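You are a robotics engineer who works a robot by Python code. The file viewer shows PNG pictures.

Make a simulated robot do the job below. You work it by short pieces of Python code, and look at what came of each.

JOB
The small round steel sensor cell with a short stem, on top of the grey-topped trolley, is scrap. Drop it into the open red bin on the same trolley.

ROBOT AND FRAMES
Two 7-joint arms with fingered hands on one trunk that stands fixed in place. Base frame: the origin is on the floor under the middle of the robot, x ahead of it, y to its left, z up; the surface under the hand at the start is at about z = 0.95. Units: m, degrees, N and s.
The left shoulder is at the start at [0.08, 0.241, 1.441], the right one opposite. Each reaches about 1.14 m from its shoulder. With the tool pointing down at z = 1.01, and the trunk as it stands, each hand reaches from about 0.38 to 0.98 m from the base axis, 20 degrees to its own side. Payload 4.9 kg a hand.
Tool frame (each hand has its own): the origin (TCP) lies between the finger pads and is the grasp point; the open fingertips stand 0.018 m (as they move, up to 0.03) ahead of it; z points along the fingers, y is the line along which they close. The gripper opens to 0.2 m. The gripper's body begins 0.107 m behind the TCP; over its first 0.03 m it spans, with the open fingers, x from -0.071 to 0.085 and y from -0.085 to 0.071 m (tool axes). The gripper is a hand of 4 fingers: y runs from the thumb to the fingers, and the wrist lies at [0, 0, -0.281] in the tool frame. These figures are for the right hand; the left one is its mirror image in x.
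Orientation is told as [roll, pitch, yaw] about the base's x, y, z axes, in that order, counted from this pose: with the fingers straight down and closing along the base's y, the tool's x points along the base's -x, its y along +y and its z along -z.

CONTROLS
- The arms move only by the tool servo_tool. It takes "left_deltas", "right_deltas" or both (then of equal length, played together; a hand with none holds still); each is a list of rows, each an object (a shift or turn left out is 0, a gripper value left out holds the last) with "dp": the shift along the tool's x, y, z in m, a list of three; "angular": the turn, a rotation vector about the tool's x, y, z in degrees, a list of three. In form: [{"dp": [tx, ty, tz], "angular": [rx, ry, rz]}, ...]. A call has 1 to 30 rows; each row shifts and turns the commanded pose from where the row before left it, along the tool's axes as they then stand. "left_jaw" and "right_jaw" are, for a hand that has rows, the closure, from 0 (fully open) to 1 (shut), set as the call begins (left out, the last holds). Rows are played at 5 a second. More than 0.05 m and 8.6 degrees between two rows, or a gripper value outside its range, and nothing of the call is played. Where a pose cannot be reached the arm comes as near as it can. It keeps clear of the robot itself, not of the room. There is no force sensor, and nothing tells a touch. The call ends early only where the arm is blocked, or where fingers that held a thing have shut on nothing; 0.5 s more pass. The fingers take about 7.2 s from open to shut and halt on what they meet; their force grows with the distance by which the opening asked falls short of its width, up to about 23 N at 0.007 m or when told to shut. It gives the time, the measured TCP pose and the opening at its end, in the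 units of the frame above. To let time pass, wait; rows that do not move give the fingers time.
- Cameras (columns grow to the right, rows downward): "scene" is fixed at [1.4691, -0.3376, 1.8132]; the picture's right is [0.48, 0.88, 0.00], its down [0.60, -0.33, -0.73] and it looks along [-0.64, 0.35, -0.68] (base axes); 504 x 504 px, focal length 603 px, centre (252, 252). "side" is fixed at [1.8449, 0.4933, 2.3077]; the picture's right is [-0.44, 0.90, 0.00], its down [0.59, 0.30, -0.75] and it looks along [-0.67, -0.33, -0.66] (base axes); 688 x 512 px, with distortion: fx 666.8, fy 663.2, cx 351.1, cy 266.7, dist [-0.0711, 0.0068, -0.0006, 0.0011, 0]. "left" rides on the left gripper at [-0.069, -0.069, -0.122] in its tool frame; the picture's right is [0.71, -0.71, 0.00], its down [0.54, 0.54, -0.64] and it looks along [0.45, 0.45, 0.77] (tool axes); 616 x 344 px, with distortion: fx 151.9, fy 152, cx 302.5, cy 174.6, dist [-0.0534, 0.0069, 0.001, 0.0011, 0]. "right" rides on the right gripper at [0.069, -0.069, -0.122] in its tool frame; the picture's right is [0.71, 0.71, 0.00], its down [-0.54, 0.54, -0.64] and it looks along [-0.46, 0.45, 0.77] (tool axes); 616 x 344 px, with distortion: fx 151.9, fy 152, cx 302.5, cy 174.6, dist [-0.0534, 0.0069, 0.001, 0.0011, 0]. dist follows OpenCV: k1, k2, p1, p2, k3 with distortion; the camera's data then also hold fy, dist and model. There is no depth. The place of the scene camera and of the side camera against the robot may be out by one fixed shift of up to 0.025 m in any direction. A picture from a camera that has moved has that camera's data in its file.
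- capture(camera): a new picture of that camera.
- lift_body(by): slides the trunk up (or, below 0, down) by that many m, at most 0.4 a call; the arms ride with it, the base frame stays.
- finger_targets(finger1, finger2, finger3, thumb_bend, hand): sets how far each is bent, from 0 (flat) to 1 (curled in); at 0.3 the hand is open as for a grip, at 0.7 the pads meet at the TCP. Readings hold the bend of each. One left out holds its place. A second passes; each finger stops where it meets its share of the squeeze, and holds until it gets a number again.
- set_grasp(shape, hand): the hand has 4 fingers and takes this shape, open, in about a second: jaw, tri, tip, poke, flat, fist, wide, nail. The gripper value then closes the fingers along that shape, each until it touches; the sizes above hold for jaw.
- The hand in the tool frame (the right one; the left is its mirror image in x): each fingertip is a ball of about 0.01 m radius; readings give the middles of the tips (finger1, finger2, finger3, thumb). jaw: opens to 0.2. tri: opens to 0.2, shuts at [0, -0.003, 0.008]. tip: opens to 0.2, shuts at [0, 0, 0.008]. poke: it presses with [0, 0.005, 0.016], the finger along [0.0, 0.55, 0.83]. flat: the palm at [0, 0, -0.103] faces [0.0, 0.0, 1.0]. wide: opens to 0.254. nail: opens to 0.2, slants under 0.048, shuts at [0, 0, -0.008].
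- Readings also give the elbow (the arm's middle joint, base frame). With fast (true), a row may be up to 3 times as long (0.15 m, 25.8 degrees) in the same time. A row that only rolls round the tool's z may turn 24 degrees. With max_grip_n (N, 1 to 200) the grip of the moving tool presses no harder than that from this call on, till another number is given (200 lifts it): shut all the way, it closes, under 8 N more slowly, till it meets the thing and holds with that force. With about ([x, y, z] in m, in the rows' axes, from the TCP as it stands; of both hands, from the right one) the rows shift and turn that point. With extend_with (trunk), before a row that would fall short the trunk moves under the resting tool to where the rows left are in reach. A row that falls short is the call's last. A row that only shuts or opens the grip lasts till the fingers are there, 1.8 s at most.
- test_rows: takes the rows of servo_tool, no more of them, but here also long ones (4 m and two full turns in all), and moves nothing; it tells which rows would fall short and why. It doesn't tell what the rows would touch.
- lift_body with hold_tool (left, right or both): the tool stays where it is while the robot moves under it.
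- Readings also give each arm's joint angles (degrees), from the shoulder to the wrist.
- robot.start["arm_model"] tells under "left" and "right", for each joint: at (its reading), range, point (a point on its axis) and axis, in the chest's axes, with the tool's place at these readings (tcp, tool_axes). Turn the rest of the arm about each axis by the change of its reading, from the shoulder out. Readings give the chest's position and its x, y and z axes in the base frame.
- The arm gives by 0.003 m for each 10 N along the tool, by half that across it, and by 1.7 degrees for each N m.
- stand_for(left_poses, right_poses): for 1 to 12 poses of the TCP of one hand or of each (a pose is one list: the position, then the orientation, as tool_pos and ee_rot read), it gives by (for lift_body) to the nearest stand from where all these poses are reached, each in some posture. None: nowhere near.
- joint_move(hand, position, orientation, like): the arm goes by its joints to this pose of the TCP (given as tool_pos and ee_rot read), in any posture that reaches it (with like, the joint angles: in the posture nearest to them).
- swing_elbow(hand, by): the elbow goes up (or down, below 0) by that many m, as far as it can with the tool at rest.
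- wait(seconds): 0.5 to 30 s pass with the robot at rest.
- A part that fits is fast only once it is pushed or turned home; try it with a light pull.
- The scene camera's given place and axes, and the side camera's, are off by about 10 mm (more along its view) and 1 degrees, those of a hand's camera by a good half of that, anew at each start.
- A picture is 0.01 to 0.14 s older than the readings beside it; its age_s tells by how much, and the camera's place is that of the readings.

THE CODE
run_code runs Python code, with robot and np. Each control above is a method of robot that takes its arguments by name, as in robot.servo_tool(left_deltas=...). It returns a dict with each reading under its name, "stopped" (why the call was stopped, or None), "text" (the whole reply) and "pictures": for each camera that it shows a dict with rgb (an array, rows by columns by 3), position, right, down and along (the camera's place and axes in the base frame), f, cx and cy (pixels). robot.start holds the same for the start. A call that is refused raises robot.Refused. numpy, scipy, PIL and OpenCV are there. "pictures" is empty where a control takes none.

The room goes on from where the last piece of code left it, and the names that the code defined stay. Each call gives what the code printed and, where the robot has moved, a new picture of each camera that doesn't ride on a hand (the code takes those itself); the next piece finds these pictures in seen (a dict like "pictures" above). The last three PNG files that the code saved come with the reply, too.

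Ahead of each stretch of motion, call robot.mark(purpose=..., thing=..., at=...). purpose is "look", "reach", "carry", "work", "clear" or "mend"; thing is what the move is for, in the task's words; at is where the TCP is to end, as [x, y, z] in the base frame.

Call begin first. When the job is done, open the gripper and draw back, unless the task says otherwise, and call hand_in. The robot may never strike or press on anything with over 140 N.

Request:
begin()

```text
The code runs in /workdir/runs/start0.
t: 0.0
left_tool_pos: [0.6718, 0.2105, 1.3759]
left_ee_rot: [0.0, 0.1, 0.1]
left_opening: 0.2
left_shape: jaw
left_bend: [0.3, 0.3, 0.3, 0.3]
left_fingertips: [[-0.1106, 0.0002, 0.0087], [0.0003, 0.1101, 0.0076], [0.1106, -0.0006, 0.0082], [-0.0009, -0.1099, 0.008]]
left_joint angles: [45.5, 103.2, -74.1, 98.6, -74.4, 103.2, -33.3]
left_elbow: [0.4144, 0.5212, 1.557]
right_tool_pos: [0.443, -0.5973, 1.2462]
right_ee_rot: [0.0, 0.1, 0.0]
right_opening: 0.1998
right_shape: jaw
right_bend: [0.3, 0.3, 0.3, 0.3]
right_fingertips: [[0.109, -0.0003, 0.007], [0.0001, 0.1095, 0.0081], [-0.1076, 0.0001, 0.0082], [0.0004, -0.11, 0.008]]
right_joint angles: [-12.0, 100.8, 85.1, 118.6, 78.5, 89.1, -17.0]
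right_elbow: [0.519, -0.1913, 1.5271]
trunk travel left (down, up): [-0.459, 0.381]
chest position: [0.0077, 0.0006, 1.4405]
chest axes: [[1.0, -0.0002, -0.0049], [0.0002, 1.0, -0.0001], [0.0049, 0.0001, 1.0]]
at 0 s; pictures: scene, side
```

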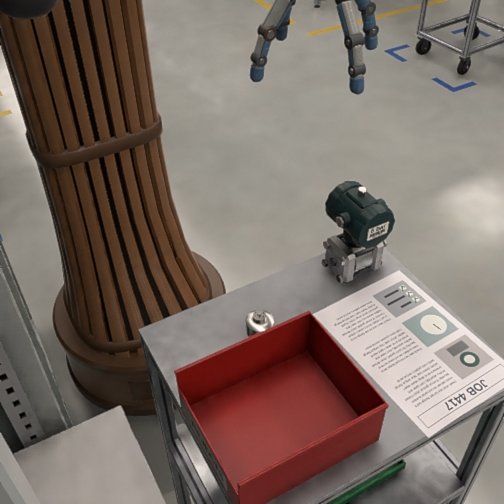

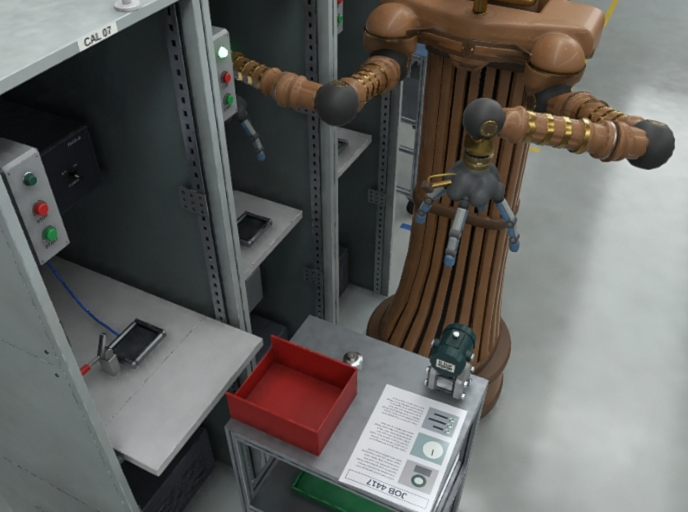

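```python
from PIL import Image
import cv2
print({k:v for k,v in robot.start.items() if k not in('pictures','text')})
P={}
for c in ['scene','side','left','right']:
    r=robot.capture(camera=c)
    p=r['pictures'][c]; P[c]=p
    print(c,{k:v for k,v in p.items() if k!='rgb'})
def crop(p,box,s,name):
    im=Image.fromarray(p['rgb']).crop(box); im=im.resize((im.width*s,im.height*s),Image.BICUBIC); im.save(name)
crop(P['scene'],(220,285,300,365),10,'a.png')
crop(P['side'],(320,330,400,410),10,'b.png')
crop(P['left'],(0,0,616,344),2,'c.png')
```

```text
{'stopped': None, 't': 0.0, 'left_tool_pos': [0.6718, 0.2105, 1.3759], 'left_ee_rot': [0.0, 0.1, 0.1], 'left_opening': 0.2, 'left_shape': 'jaw', 'left_bend': [0.3, 0.3, 0.3, 0.3], 'left_fingertips': [[-0.1106, 0.0002, 0.0087], [0.0003, 0.1101, 0.0076], [0.1106, -0.0006, 0.0082], [-0.0009, -0.1099, 0.008]], 'left_joint angles': [45.5, 103.2, -74.1, 98.6, -74.4, 103.2, -33.3], 'left_elbow': [0.4144, 0.5212, 1.557], 'right_tool_pos': [0.443, -0.5973, 1.2462], 'right_ee_rot': [0.0, 0.1, 0.0], 'right_opening': 0.1998, 'right_shape': 'jaw', 'right_bend': [0.3, 0.3, 0.3, 0.3], 'right_fingertips': [[0.109, -0.0003, 0.007], [0.0001, 0.1095, 0.0081], [-0.1076, 0.0001, 0.0082], [0.0004, -0.11, 0.008]], 'right_joint angles': [-12.0, 100.8, 85.1, 118.6, 78.5, 89.1, -17.0], 'right_elbow': [0.519, -0.1913, 1.5271], 'trunk travel left (down, up)': [-0.459, 0.381], 'chest position': [0.0077, 0.0006, 1.4405], 'chest axes': [[1.0, -0.0002, -0.0049], [0.0002, 1.0, -0.0001], [0.0049, 0.0001, 1.0]], 'arm_model': {'left': {'at': [45.52, 103.18, -74.06, 98.61, -74.36, 103.21, -33.25], 'range': [[-107.0, 107.0], [-66.0, 124.0], [-147.0, 147.0], [2.0, 147.0], [-164.0, 164.0], [-115.0, 115.0], [-172.0, 172.0]], 'point': [[0.0724, 0.2407, 0.1109], [0.0729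, 0.2407, 0.0005], [0.1643, 0.3339, 0.0316], [0.404, 0.5217, 0.1152], [0.5061, 0.4381, 0.1571], [0.6554, 0.2095, 0.2225], [0.656, 0.2095, 0.1525]], 'axis': [[-0.0049, -0.0001, 1.0], [0.7135, -0.7006, 0.0034], [-0.6811, -0.6947, -0.2314], [0.3542, -0.036, -0.9345], [-0.5317, 0.8143, -0.2328], [0.8363, 0.5482, 0.0074], [-0.0086, -0.0004, 1.0]], 'slides': [False, False, False, False, False, False, False], 'tcp': [0.6578, 0.2096, -0.0582], 'tool_axes': [[-1.0, 0.0002, -0.0086], [0.0002, 1.0, 0.0004], [0.0086, 0.0004, -1.0]]}, 'right': {'at': [-11.97, 100.77, 85.15, 118.6, 78.46, 89.12, -16.99], 'range': [[-107.0, 107.0], [-66.0, 124.0], [-147.0, 147.0], [2.0, 147.0], [-164.0, 164.0], [-115.0, 115.0], [-172.0, 172.0]], 'point': [[0.0724, -0.2412, 0.1108], [0.0729, -0.2411, 0.0005], [0.2017, -0.2138, 0.0262], [0.5102, -0.1905, 0.0896], [0.5103, -0.3288, 0.0959], [0.4283, -0.5972, 0.0908], [0.429, -0.5972, 0.0208]], 'axis': [[0.0049, 0.0001, -1.0], [0.2075, -0.9782, 0.0009], [0.9601, 0.2038, 0.1916], [0.2045, -0.044, -0.9779], [-0.292, -0.9563, -0.0181], [0.9563, -0.2921, 0.0085], [0.0089, 0.0001, -1.0]], 'slides': [False, False, False, False, False, False, False], 'tcp': [0.4308, -0.5972, -0.1899], 'tool_axes': [[-1.0, 0.0, -0.0089], [0.0, 1.0, 0.0001], [0.0089, 0.0001, -1.0]]}}}
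scene {'position': array([ 1.4691, -0.3376,  1.8132]), 'right': array([0.4779, 0.8784, 0.    ]), 'down': array([ 0.5983, -0.3254, -0.7322]), 'along': array([-0.6432,  0.3499, -0.6811]), 'f': 603.1, 'cx': 252.0, 'cy': 252.0, 'age_s': 0.054}
side {'position': array([1.8449, 0.4933, 2.3077]), 'right': array([-0.4447,  0.8957,  0.    ]), 'down': array([ 0.5949,  0.2954, -0.7476]), 'along': array([-0.6696, -0.3325, -0.6641]), 'f': 666.8, 'cx': 351.1, 'cy': 266.7, 'fy': 663.2, 'dist': array([-0.0711,  0.0068, -0.0006,  0.0011,  0.    ]), 'model': 'radial', 'age_s': 0.072}
left {'position': array([0.7405, 0.141 , 1.4973]), 'right': array([-7.065e-01, -7.077e-01,  3.000e-04]), 'down': array([-0.5414,  0.5407,  0.6438]), 'along': array([-0.4558,  0.4547, -0.7652]), 'f': 151.9, 'cx': 302.5, 'cy': 174.6, 'fy': 152.0, 'dist': array([-0.0534,  0.0069,  0.001 ,  0.0011,  0.    ]), 'model': 'radial', 'age_s': 0.028}
right {'position': array([ 0.3739, -0.6645,  1.3681]), 'right': array([-0.7064,  0.7079, -0.0008]), 'down': array([0.5429, 0.5424, 0.6412]), 'along': array([ 0.4543,  0.4524, -0.7674]), 'f': 151.9, 'cx': 302.5, 'cy': 174.6, 'fy': 152.0, 'dist': array([-0.0534,  0.0069,  0.001 ,  0.0011,  0.    ]), 'model': 'radial', 'age_s': 0.017}
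at 0 s; pictures: a.png, b.png, c.png
```

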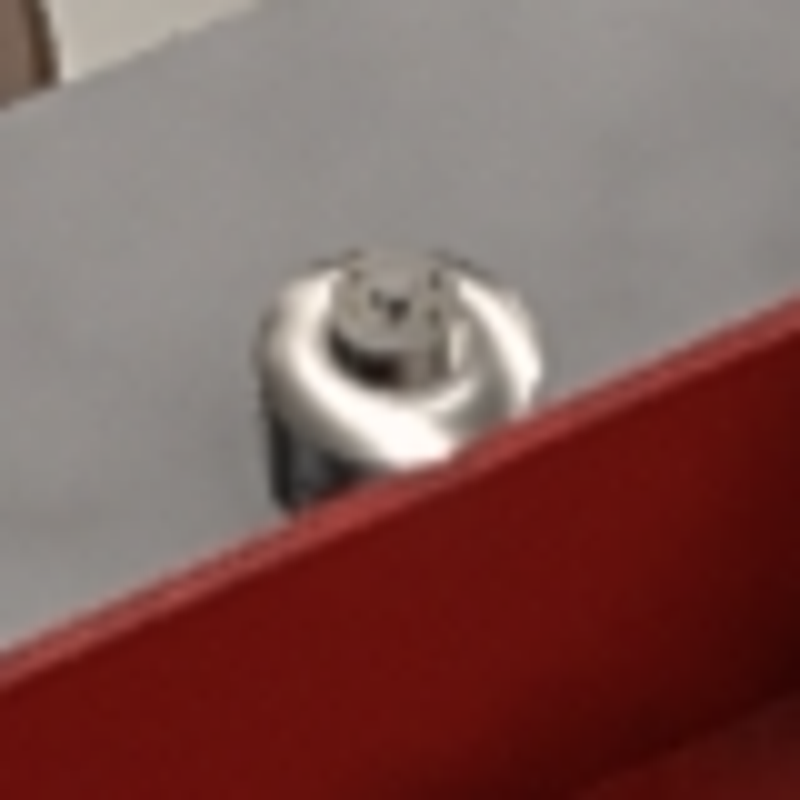

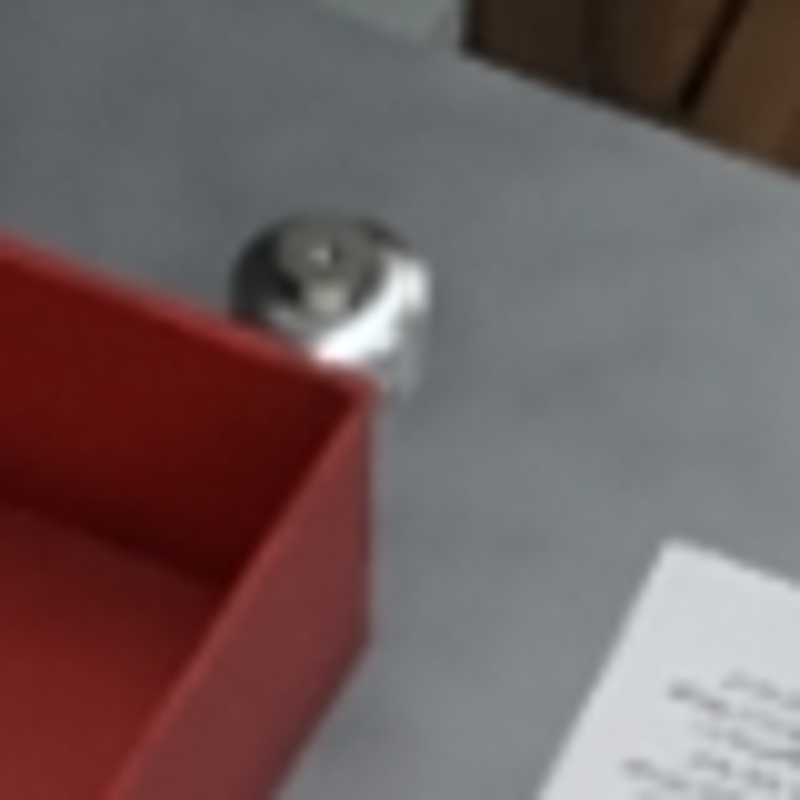

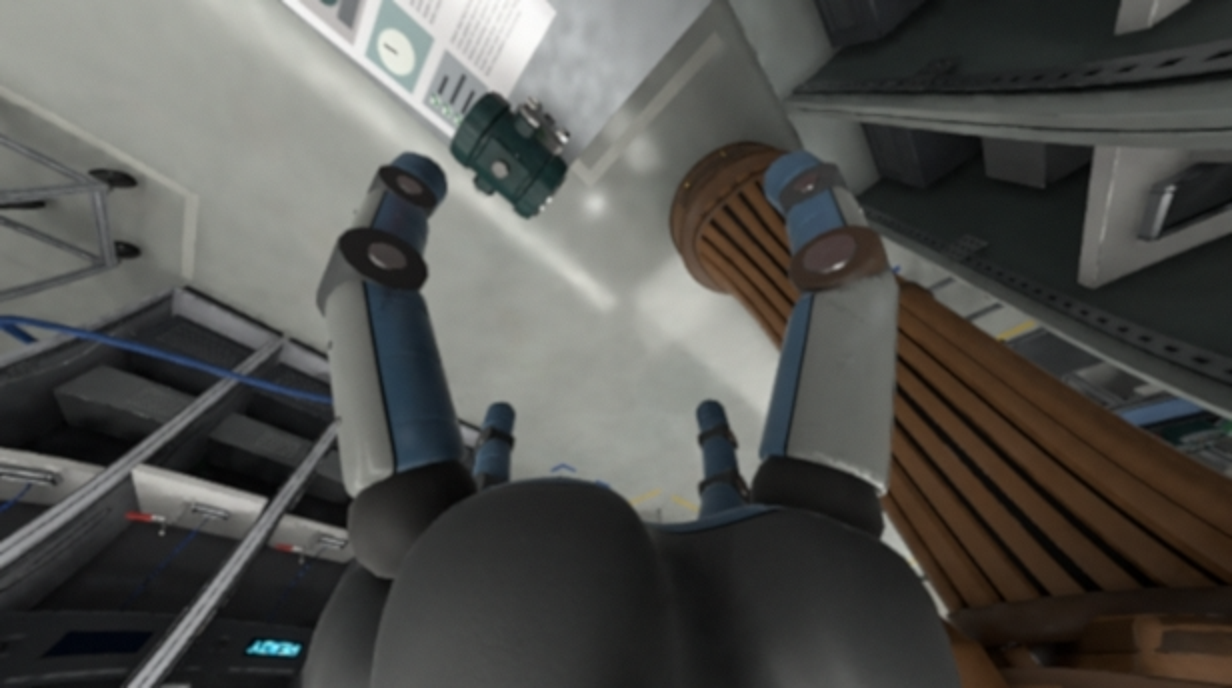

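```python
crop(P['scene'],(120,160,504,504),3,'a.png')
crop(P['side'],(210,300,510,512),4,'b.png')
crop(P['right'],(0,0,616,344),2,'c.png')
```

```text
at 0 s; pictures: a.png, b.png, c.png
```

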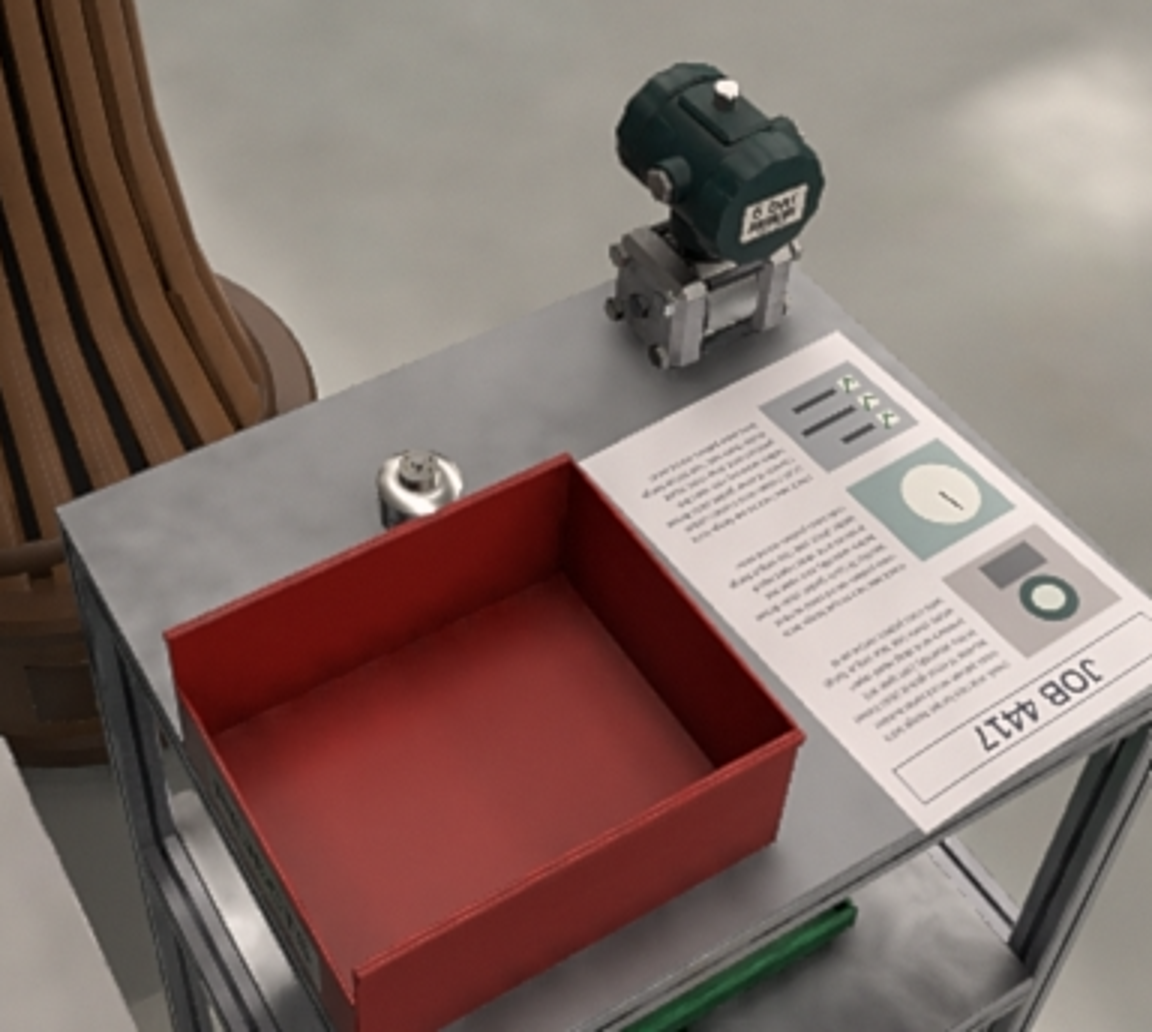

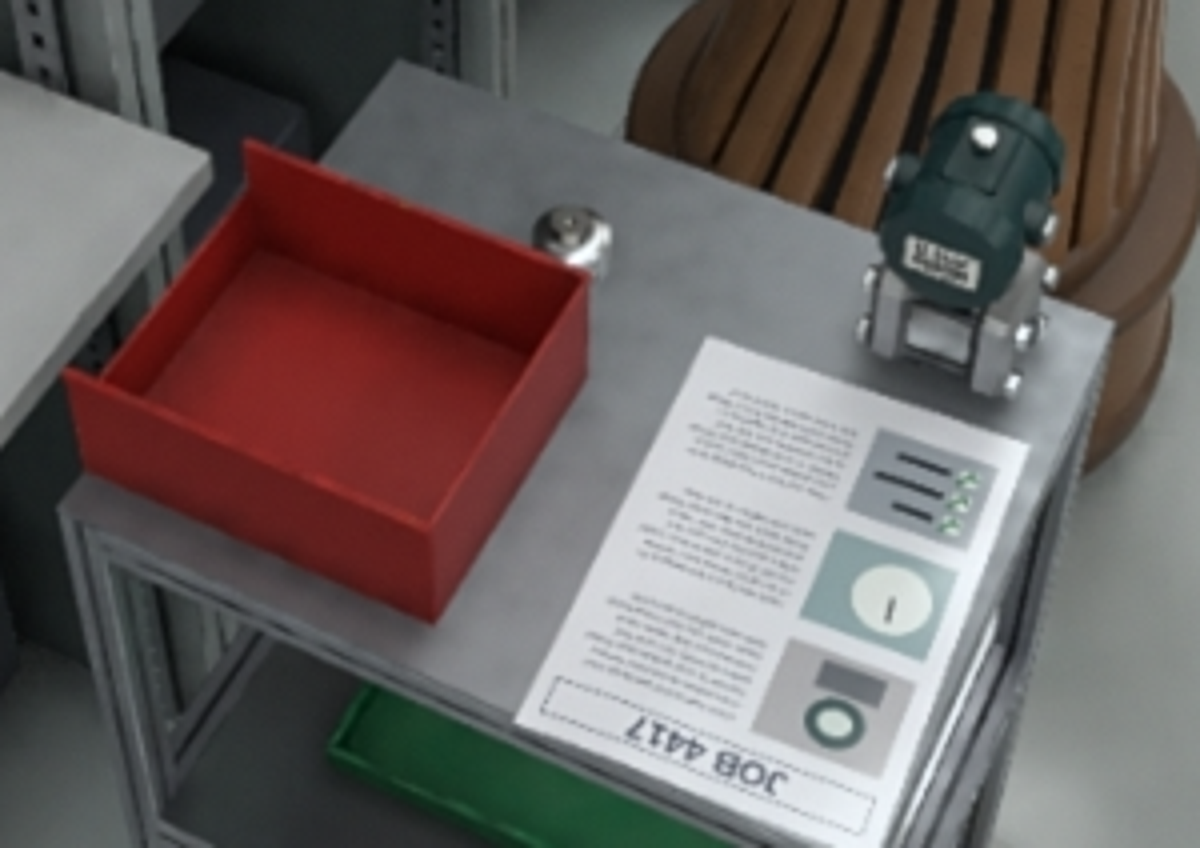

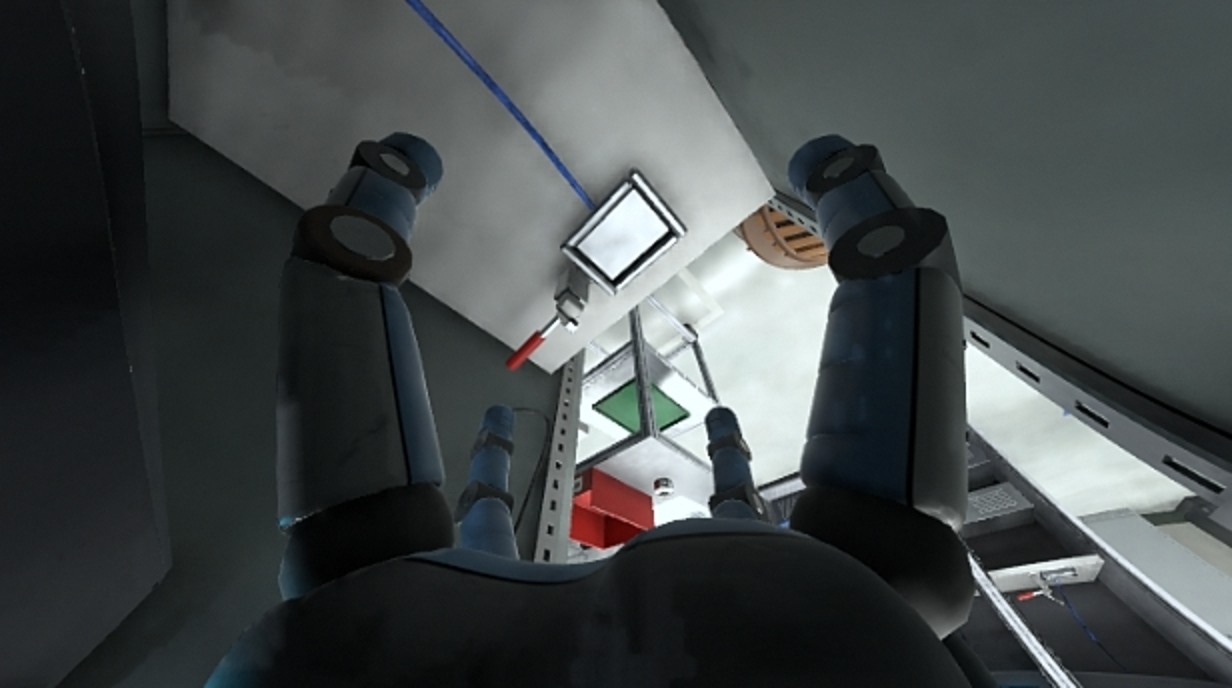

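```python
def ray(p,uv):
    K=np.array([[p['f'],0,p['cx']],[0,p.get('fy',p['f']),p['cy']],[0,0,1.]])
    d=np.array(p.get('dist',np.zeros(5)),float)
    xy=cv2.undistortPointsIter(np.array([[uv]],float),K,d,None,None,(3,100,1e-9))[0,0]
    v=xy[0]*np.array(p['right'])+xy[1]*np.array(p['down'])+np.array(p['along'])
    return np.array(p['position'],float),v/np.linalg.norm(v)
def proj(p,X):
    X=np.atleast_2d(X).astype(float)-p['position']
    c=np.stack([X@p['right'],X@p['down'],X@p['along']],1)
    K=np.array([[p['f'],0,p['cx']],[0,p.get('fy',p['f']),p['cy']],[0,0,1.]])
    return cv2.projectPoints(c,np.zeros(3),np.zeros(3),K,np.array(p.get('dist',np.zeros(5)),float))[0][:,0]
def tri(rs):
    A=np.zeros((3,3));b=np.zeros(3)
    for o,v in rs:
        M=np.eye(3)-np.outer(v,v);A+=M;b+=M@o
    X=np.linalg.solve(A,b)
    return X.round(4),[round(float(np.linalg.norm(np.cross(X-o,v))),4) for o,v in rs]
def onz(p,uv,z):
    o,v=ray(p,uv);return (o+v*(z-o[2])/v[2]).round(4)
sc=lambda x,y:(120+x/3-.5,160+y/3-.5)
sd=lambda x,y:(210+x/4-.5,300+y/4-.5)
lf=lambda x,y:(x/2-.5,y/2-.5)
pts={'stem':((259-.5,315-.5),(352-.5,355.4-.5)),
'binA':(sc(568,455),sd(587,272)),'binB':(sc(803,738),sd(432,524)),'binC':(sc(165,635),sd(246,141)),'binD':(sc(355,975),sd(66,371)),'binBlow':(sc(775,842),sd(435,622)),
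'trC':(sc(57,508),sd(399,60)),'paper1':(sc(838,331),sd(1028,445)),'paper2':(sc(926,832),sd(515,720)),'knob':(sc(727,90),sd(984,134))}
for k,(a,b) in pts.items(): print(k,tri([ray(P['scene'],a),ray(P['side'],b)]))
print('knob',tri([ray(P['scene'],pts['knob'][0]),ray(P['side'],pts['knob'][1]),ray(P['left'],lf(501,169))]))
print('paper0',tri([ray(P['side'],sd(709,337)),ray(P['left'],lf(556,12))]))
crop(P['right'],(270,200,390,290),10,'a.png')
crop(P['scene'],(230,0,400,110),6,'b.png')
crop(P['side'],(400,150,540,280),7,'c.png')
from scipy.spatial.transform import Rotation as Rot
R0=np.diag([-1.,1,-1])
def Rof(rpy): return Rot.from_euler('xyz',rpy,degrees=True).as_matrix()@R0
s=robot.start
tips=np.array(s['left_fingertips'])@Rof(s['left_ee_rot']).T+s['left_tool_pos']
print(tips); print(proj(P['scene'],tips)); print(proj(P['side'],tips)); print(proj(P['left'],tips))
```

```text
stem (array([0.8611, 0.0032, 1.0251]), [0.0065, 0.0065])
binA (array([0.9376, 0.0531, 1.0837]), [0.0072, 0.0072])
binB (array([1.1371, 0.0553, 1.0853]), [0.0092, 0.0092])
binC (array([ 0.9377, -0.1829,  1.0808]), [0.0092, 0.0092])
binD (array([ 1.1391, -0.1812,  1.0851]), [0.009, 0.009])
binBlow (array([1.1386, 0.0548, 0.9927]), [0.0081, 0.0081])
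trC (array([ 0.7504, -0.1827,  0.9804]), [0.0094, 0.0094])
paper1 (array([0.8665, 0.3147, 0.9886]), [0.0042, 0.0042])
paper2 (array([1.1724, 0.1238, 0.9935]), [0.0065, 0.0065])
knob (array([0.8037, 0.2441, 1.1686]), [0.0049, 0.0049])
knob (array([0.786 , 0.2495, 1.1542]), [0.0105, 0.0094, 0.0082])
paper0 (array([0.8522, 0.1104, 0.9657]), [0.0086, 0.0086])
[[0.78238413 0.21089301 1.36700698]
 [0.67129458 0.32059929 1.36830054]
 [0.56118707 0.20970694 1.36789305]
 [0.67287785 0.10060171 1.36789844]]
[[350.81976275  83.04522999]
 [365.47157592  41.21240637]
 [278.19923669  31.0338941 ]
 [254.7403682   69.64110048]]
[[453.35014787 261.01643483]
 [517.39097028 245.55747745]
 [484.63763087 205.97751572]
 [424.44479064 219.07134744]]
[[200.44947461  85.8198887 ]
 [247.03480511 211.20004697]
 [357.9471528  210.81734379]
 [402.48961431  85.00531221]]
at 0 s; pictures: a.png, b.png, c.png
```

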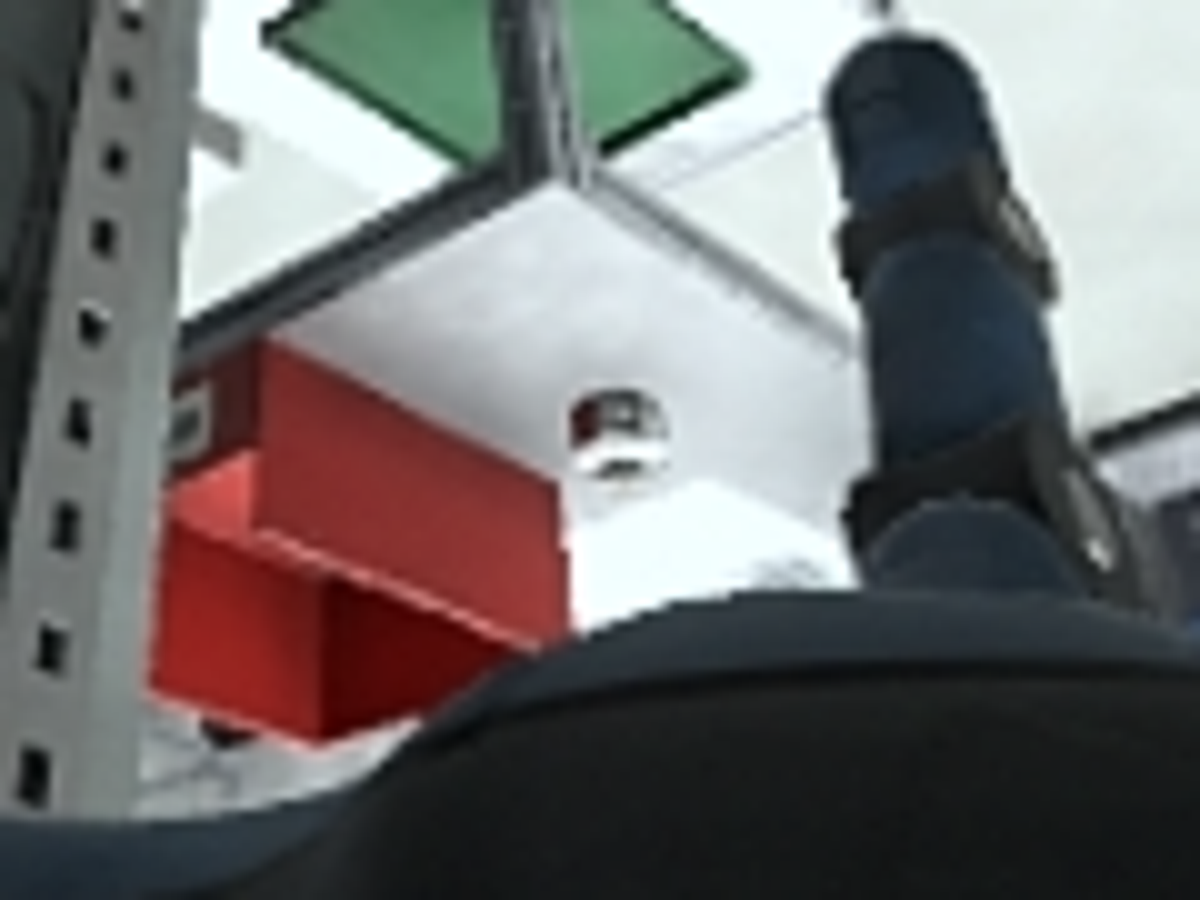

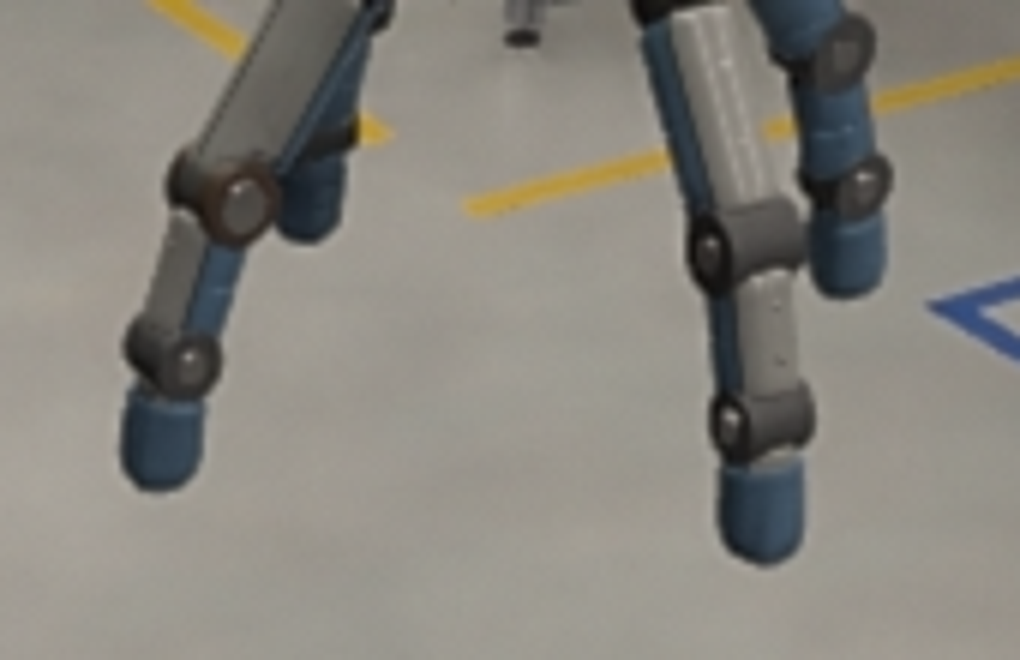

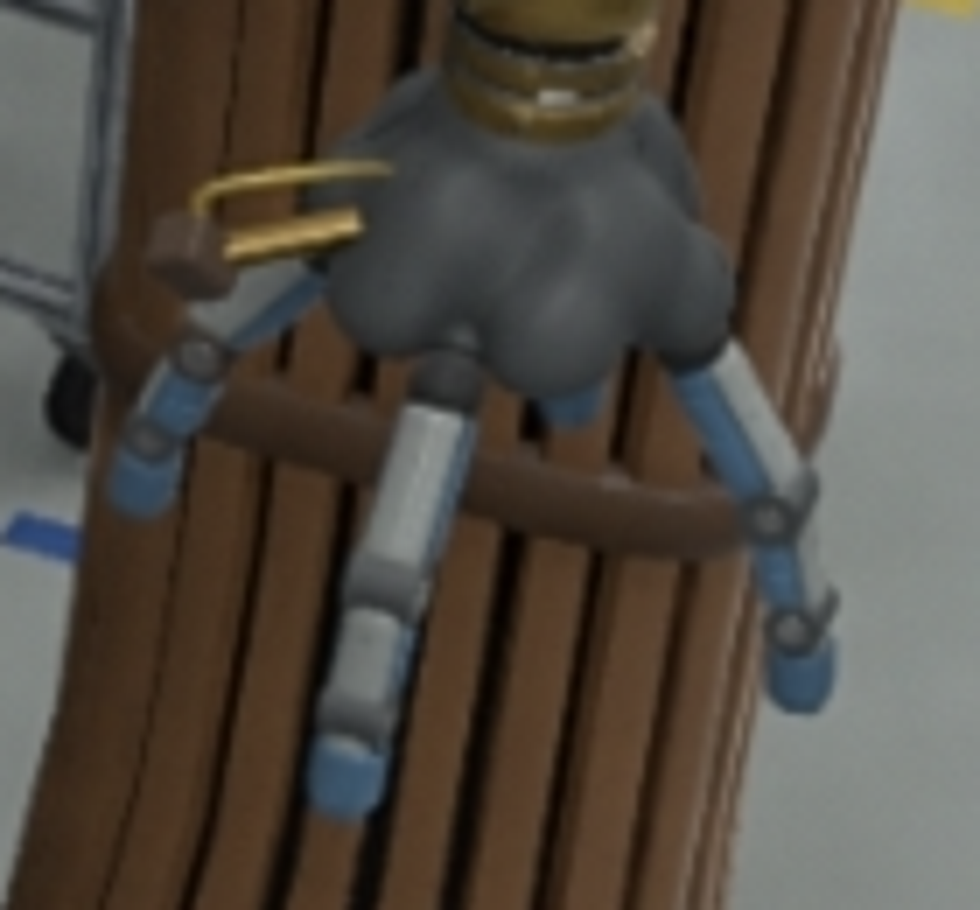

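```python
from scipy.optimize import least_squares
rt=lambda x,y:(270+x/10-.5,200+y/10-.5)
# views: name -> (camera id, picture, tool rotation)
V={'scene':('scene',P['scene'],np.eye(3)),'side':('side',P['side'],np.eye(3)),'L0':('left',P['left'],Rof(s['left_ee_rot'])),'R0':('right',P['right'],Rof(s['right_ee_rot']))}
obs=[]
for k,(a,b) in pts.items(): obs+=[(k,'scene',a,.6),(k,'side',b,.6)]
obs+=[('knob','L0',lf(501,169),.7),('paper0','side',sd(709,337),.6),('paper0','L0',lf(556,12),.8),('paper0','R0',rt(705,478),.8),
('trC','R0',rt(560,182),.8),('binC','R0',rt(252,532),.7),('stem','R0',rt(622,487),1.),('trE','side',sd(1115,320),.7),('trE','L0',lf(566,170),2)]
known={}
rtips=np.array(s['right_fingertips'])@Rof(s['right_ee_rot']).T+s['right_tool_pos']
print(proj(P['right'],rtips))
for i in range(4):
    known[f'l{i}']=tips[i]; known[f'r{i}']=rtips[i]
    x,y=[(763,525),(847,263),(308,210),(159,453)][i]; obs.append((f'l{i}','scene',(230+x/6-.5,y/6-.5),.9))
    x,y=[(343,785),(801,682),(570,397),(140,488)][i]; obs.append((f'l{i}','side',(400+x/7-.5,150+y/7-.5),.9))
    obs.append((f'l{i}','L0',lf(*[(416,182),(500,417),(710,415),(794,181)][i]),2))
    obs.append((f'r{i}','R0',lf(*[(820,165),(720,421),(498,420),(412,163)][i]),2))
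plane=['trC','paper0','paper1','paper2','binBlow','trE']
cams=['scene','side','left','right']
def corr(v,x):
    c,p,Rt=v; i=cams.index(c); d=x[6*i:6*i+6]
    q=dict(p); q['position']=p['position']+Rt@d[:3]; M=Rot.from_rotvec(Rt@d[3:]).as_matrix()
    for k in('right','down','along'): q[k]=M@p[k]
    return q
def BA():
    names=sorted({o[0] for o in obs if o[0] not in known})
    X0=[tri([ray(V[o[1]][1],o[2]) for o in obs if o[0]==n])[0] for n in names]
    def res(x):
        X=dict(known); X.update({n:x[25+3*i:28+3*i] for i,n in enumerate(names)})
        C={k:corr(v,x) for k,v in V.items()}
        r=[]
        for n,v,uv,sg in obs: r+=list((proj(C[v],X[n])[0]-uv)/sg)
        for i in range(4):
            sp,sr=(.015,.015) if i<2 else (.005,.008)
            r+=list(x[6*i:6*i+3]/sp)+list(x[6*i+3:6*i+6]/sr)
        r+=[(X[n][2]-x[24])/.001 for n in plane]
        return np.array(r)
    o=least_squares(res,np.r_[np.zeros(24),.96,np.ravel(X0)],x_scale=.01)
    sd_=np.sqrt(np.diag(np.linalg.inv(o.jac.T@o.jac)))
    print('cost',o.cost,'plane',o.x[24],sd_[24]); print(o.x[:24].reshape(4,6).round(4))
    for i,n in enumerate(names): print(n,o.x[25+3*i:28+3*i].round(4),sd_[25+3*i:28+3*i].round(4))
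    for j,ob in enumerate(obs):
        if np.abs(o.fun[2*j:2*j+2]).max()>1.5: print(ob[:2],o.fun[2*j:2*j+2].round(1))
    return o.x,{n:o.x[25+3*i:28+3*i] for i,n in enumerate(names)}
xb,XB=BA()
```

```text
[[402.14455601  85.35118126]
 [357.0962311  210.29092814]
 [247.53445386 209.53843346]
 [200.21740358  84.60386145]]
cost 114.26404102369325 plane 0.9695183836523084 0.0027656268048089467
[[-0.0249  0.0155 -0.0054 -0.015   0.0081 -0.0024]
 [-0.0035  0.0084 -0.0117  0.006   0.0085  0.0061]
 [-0.0036 -0.0056 -0.007  -0.0154  0.0072  0.0046]
 [-0.0042 -0.0016  0.0004 -0.0004 -0.0041 -0.0041]]
binA [0.9122 0.0597 1.0706] [0.0025 0.002  0.003 ]
binB [1.1116 0.0628 1.0665] [0.0026 0.0026 0.0031]
binBlow [1.1105 0.0624 0.9697] [0.0026 0.0027 0.0029]
binC [ 0.9134 -0.1772  1.0696] [0.0028 0.0024 0.0032]
binD [ 1.1125 -0.1755  1.0661] [0.0032 0.0029 0.0039]
knob [0.78   0.2512 1.1582] [0.0016 0.0014 0.002 ]
paper0 [0.8491 0.1177 0.9698] [0.0024 0.0021 0.0029]
paper1 [0.836  0.3232 0.9697] [0.0027 0.0024 0.0029]
paper2 [1.144  0.1323 0.9697] [0.0027 0.0028 0.0029]
stem [0.8348 0.0092 1.0129] [0.0027 0.002  0.0033]
trC [ 0.7236 -0.1775  0.9695] [0.0031 0.0025 0.0028]
trE [0.7191 0.3339 0.9688] [0.0036 0.0025 0.0029]
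('binB', 'side') [-1.   1.6]
('trE', 'side') [-3.2 -0.8]
('trE', 'L0') [-7.5 10.9]
at 0 s; pictures: none, as the robot has not moved
```

```python
obs=[o for o in obs if o[0]!='trE']; plane.remove('trE')
xb,XB=BA()
C={k:corr(v,xb) for k,v in V.items()}
st=XB['stem']
for k,w in (('scene',28.7),('side',20.0),('R0',10)):
    print(k,w*((st-[0,0,.015]-C[k]['position'])@C[k]['along'])/C[k]['f'])
def rows_to(p0,Ra,poses):
    out=[]
    for p,Rb in poses:
        out.append({'dp':(Ra.T@(np.array(p)-p0)).tolist(),'angular':Rot.from_matrix(Ra.T@Rb).as_rotvec(degrees=True).tolist()})
        p0,Ra=np.array(p),Rb
    return out
p0=np.array(s['left_tool_pos']);Ra=Rof(s['left_ee_rot'])
for yaw in (0,-45,45):
    Rb=Rof([0,0,yaw])
    r=robot.test_rows(left_deltas=rows_to(p0,Ra,[([.82,.01,1.15],Rb),([.82,.01,.98],Rb),([.82,.01,1.12],Rb),([.98,-.04,1.12],Rb),([.98,-.04,1.03],Rb)]))
    print(yaw,r['text'])
```

```text
cost 13.99156076617407 plane 0.9708071582836821 0.0027839024979719206
[[-0.0257  0.0127 -0.005  -0.0132  0.0069 -0.0045]
 [-0.0002  0.0016 -0.0068  0.0086  0.0076  0.0017]
 [-0.0039 -0.0031 -0.0069 -0.0015  0.0053 -0.0007]
 [-0.004  -0.0016  0.0005 -0.0008 -0.0049 -0.0029]]
binA [0.913  0.0593 1.071 ] [0.0025 0.002  0.003 ]
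binB [1.1128 0.0617 1.0676] [0.0026 0.0026 0.0031]
binBlow [1.1118 0.0615 0.9709] [0.0026 0.0027 0.0029]
binC [ 0.914  -0.1777  1.0701] [0.0028 0.0024 0.0032]
binD [ 1.1133 -0.1766  1.0674] [0.0032 0.003  0.0039]
knob [0.7805 0.2506 1.1581] [0.0016 0.0014 0.002 ]
paper0 [0.8507 0.116  0.971 ] [0.0024 0.0021 0.0029]
paper1 [0.8377 0.3234 0.9708] [0.0027 0.0024 0.0029]
paper2 [1.1455 0.1314 0.9709] [0.0027 0.0028 0.0029]
stem [0.8354 0.0091 1.013 ] [0.0027 0.002  0.0033]
trC [ 0.7247 -0.1773  0.9705] [0.0031 0.0025 0.0029]
scene 0.05042852992071677
side 0.05104736799134098
R0 0.05256298704129966
0 left hand would fall short: row 4, 5 (row 4: the arm is stretched; short by 0.08 m and 0.0 degrees; no clear posture reaches the last pose from here; with extend_with the robot looks for a place from which the rows are in reach)
left fingertips at the last pose, as now bent (base frame): [[1.088, -0.041, 1.023], [0.978, 0.069, 1.023], [0.868, -0.041, 1.023], [0.978, -0.151, 1.023]]
-45 left hand would fall short: row 4, 5 (row 4: the arm is stretched; short by 0.08 m and 0.0 degrees; no clear posture reaches the last pose from here; with extend_with the robot looks for a place from which the rows are in reach)
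left fingertips at the last pose, as now bent (base frame): [[1.056, -0.119, 1.023], [1.056, 0.036, 1.023], [0.9, 0.037, 1.023], [0.9, -0.119, 1.023]]
45 left hand would fall short: row 4, 5 (row 4: the arm is stretched; short by 0.08 m and 0.0 degrees; no clear posture reaches the last pose from here; with extend_with the robot looks for a place from which the rows are in reach)
left fingertips at the last pose, as now bent (base frame): [[1.056, 0.036, 1.023], [0.9, 0.037, 1.023], [0.9, -0.119, 1.023], [1.056, -0.119, 1.023]]
at 0 s; pictures: scene, side
```

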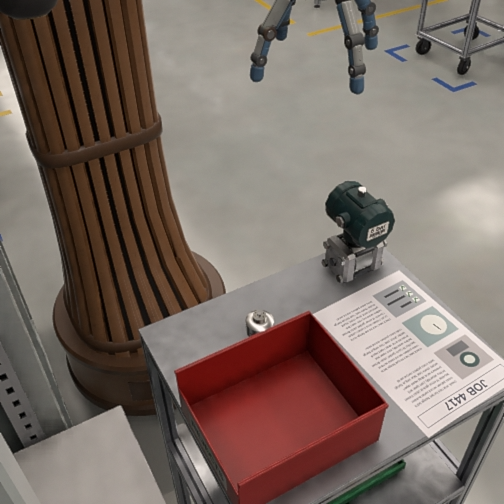

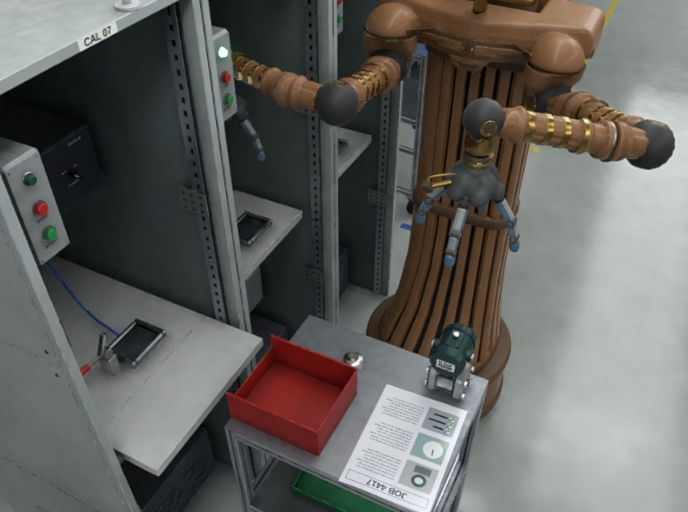

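```python
from scipy.spatial.transform import Slerp
def ease(n):
    t=np.arange(1,n+1)/n; return t*t*(3-2*t)
def line(p0,Ra,p1,Rb,n):
    sl=Slerp([0,1],Rot.from_matrix([Ra,Rb]))
    return [(p0+(np.array(p1)-p0)*u,sl(u).as_matrix()) for u in ease(n)]
Rg=Rof([0,0,-45]); pre=np.array([.832,.009,1.115])
rows=rows_to(p0,Ra,line(p0,Ra,pre,Rg,18))
t=robot.test_rows(left_deltas=rows); print(t['text'])
if 'would fall short' not in t['text']:
    robot.mark(purpose='reach',thing='steel sensor cell',at=[.835,.009,.992])
    r=robot.servo_tool(left_deltas=rows,left_jaw=.58); print(r['text'])
    P1={c:robot.capture(camera=c)['pictures'][c] for c in cams}
    crop(P1['left'],(0,0,616,344),2,'a.png')
    crop(P1['scene'],(180,150,360,350),5,'b.png')
    crop(P1['side'],(290,240,430,390),7,'c.png')
```

```text
every row is in reach
left fingertips at the last pose, as now bent (base frame): [[0.908, -0.07, 1.108], [0.908, 0.086, 1.108], [0.752, 0.086, 1.108], [0.752, -0.07, 1.108]]
t: 4.8
left_tool_pos: [0.8301, 0.0079, 1.1155]
left_ee_rot: [0.0, -0.1, -45.0]
left_opening: 0.085
left_shape: jaw
left_bend: [0.53, 0.54, 0.54, 0.53]
left_fingertips: [[-0.0517, 0.0004, 0.0089], [-0.0001, 0.0507, 0.0084], [0.0507, -0.0009, 0.0082], [0.0004, -0.0509, 0.008]]
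left_joint angles: [12.8, 88.7, -93.4, 62.8, -89.9, 86.0, -84.9]
left_elbow: [0.5233, 0.3, 1.4274]
right_tool_pos: [0.4425, -0.5981, 1.2451]
right_ee_rot: [0.0, 0.1, 0.0]
right_opening: 0.1998
right_shape: jaw
right_bend: [0.3, 0.3, 0.3, 0.3]
right_fingertips: [[0.109, -0.0003, 0.007], [0.0001, 0.1095, 0.0081], [-0.1076, 0.0001, 0.0082], [0.0004, -0.11, 0.008]]
right_joint angles: [-12.0, 100.8, 85.0, 118.7, 78.3, 89.2, -17.1]
right_elbow: [0.519, -0.1913, 1.5271]
left joints allow a turn about the tool's z of: [80.0, -250.0]
trunk travel left (down, up): [-0.459, 0.381]
chest position: [0.0078, -0.0019, 1.4401]
chest axes: [[1.0, 0.0, -0.0055], [0.0, 1.0, 0.0009], [0.0055, -0.0009, 1.0]]
at 5 s; pictures: scene, side, a.png, b.png, c.png
```

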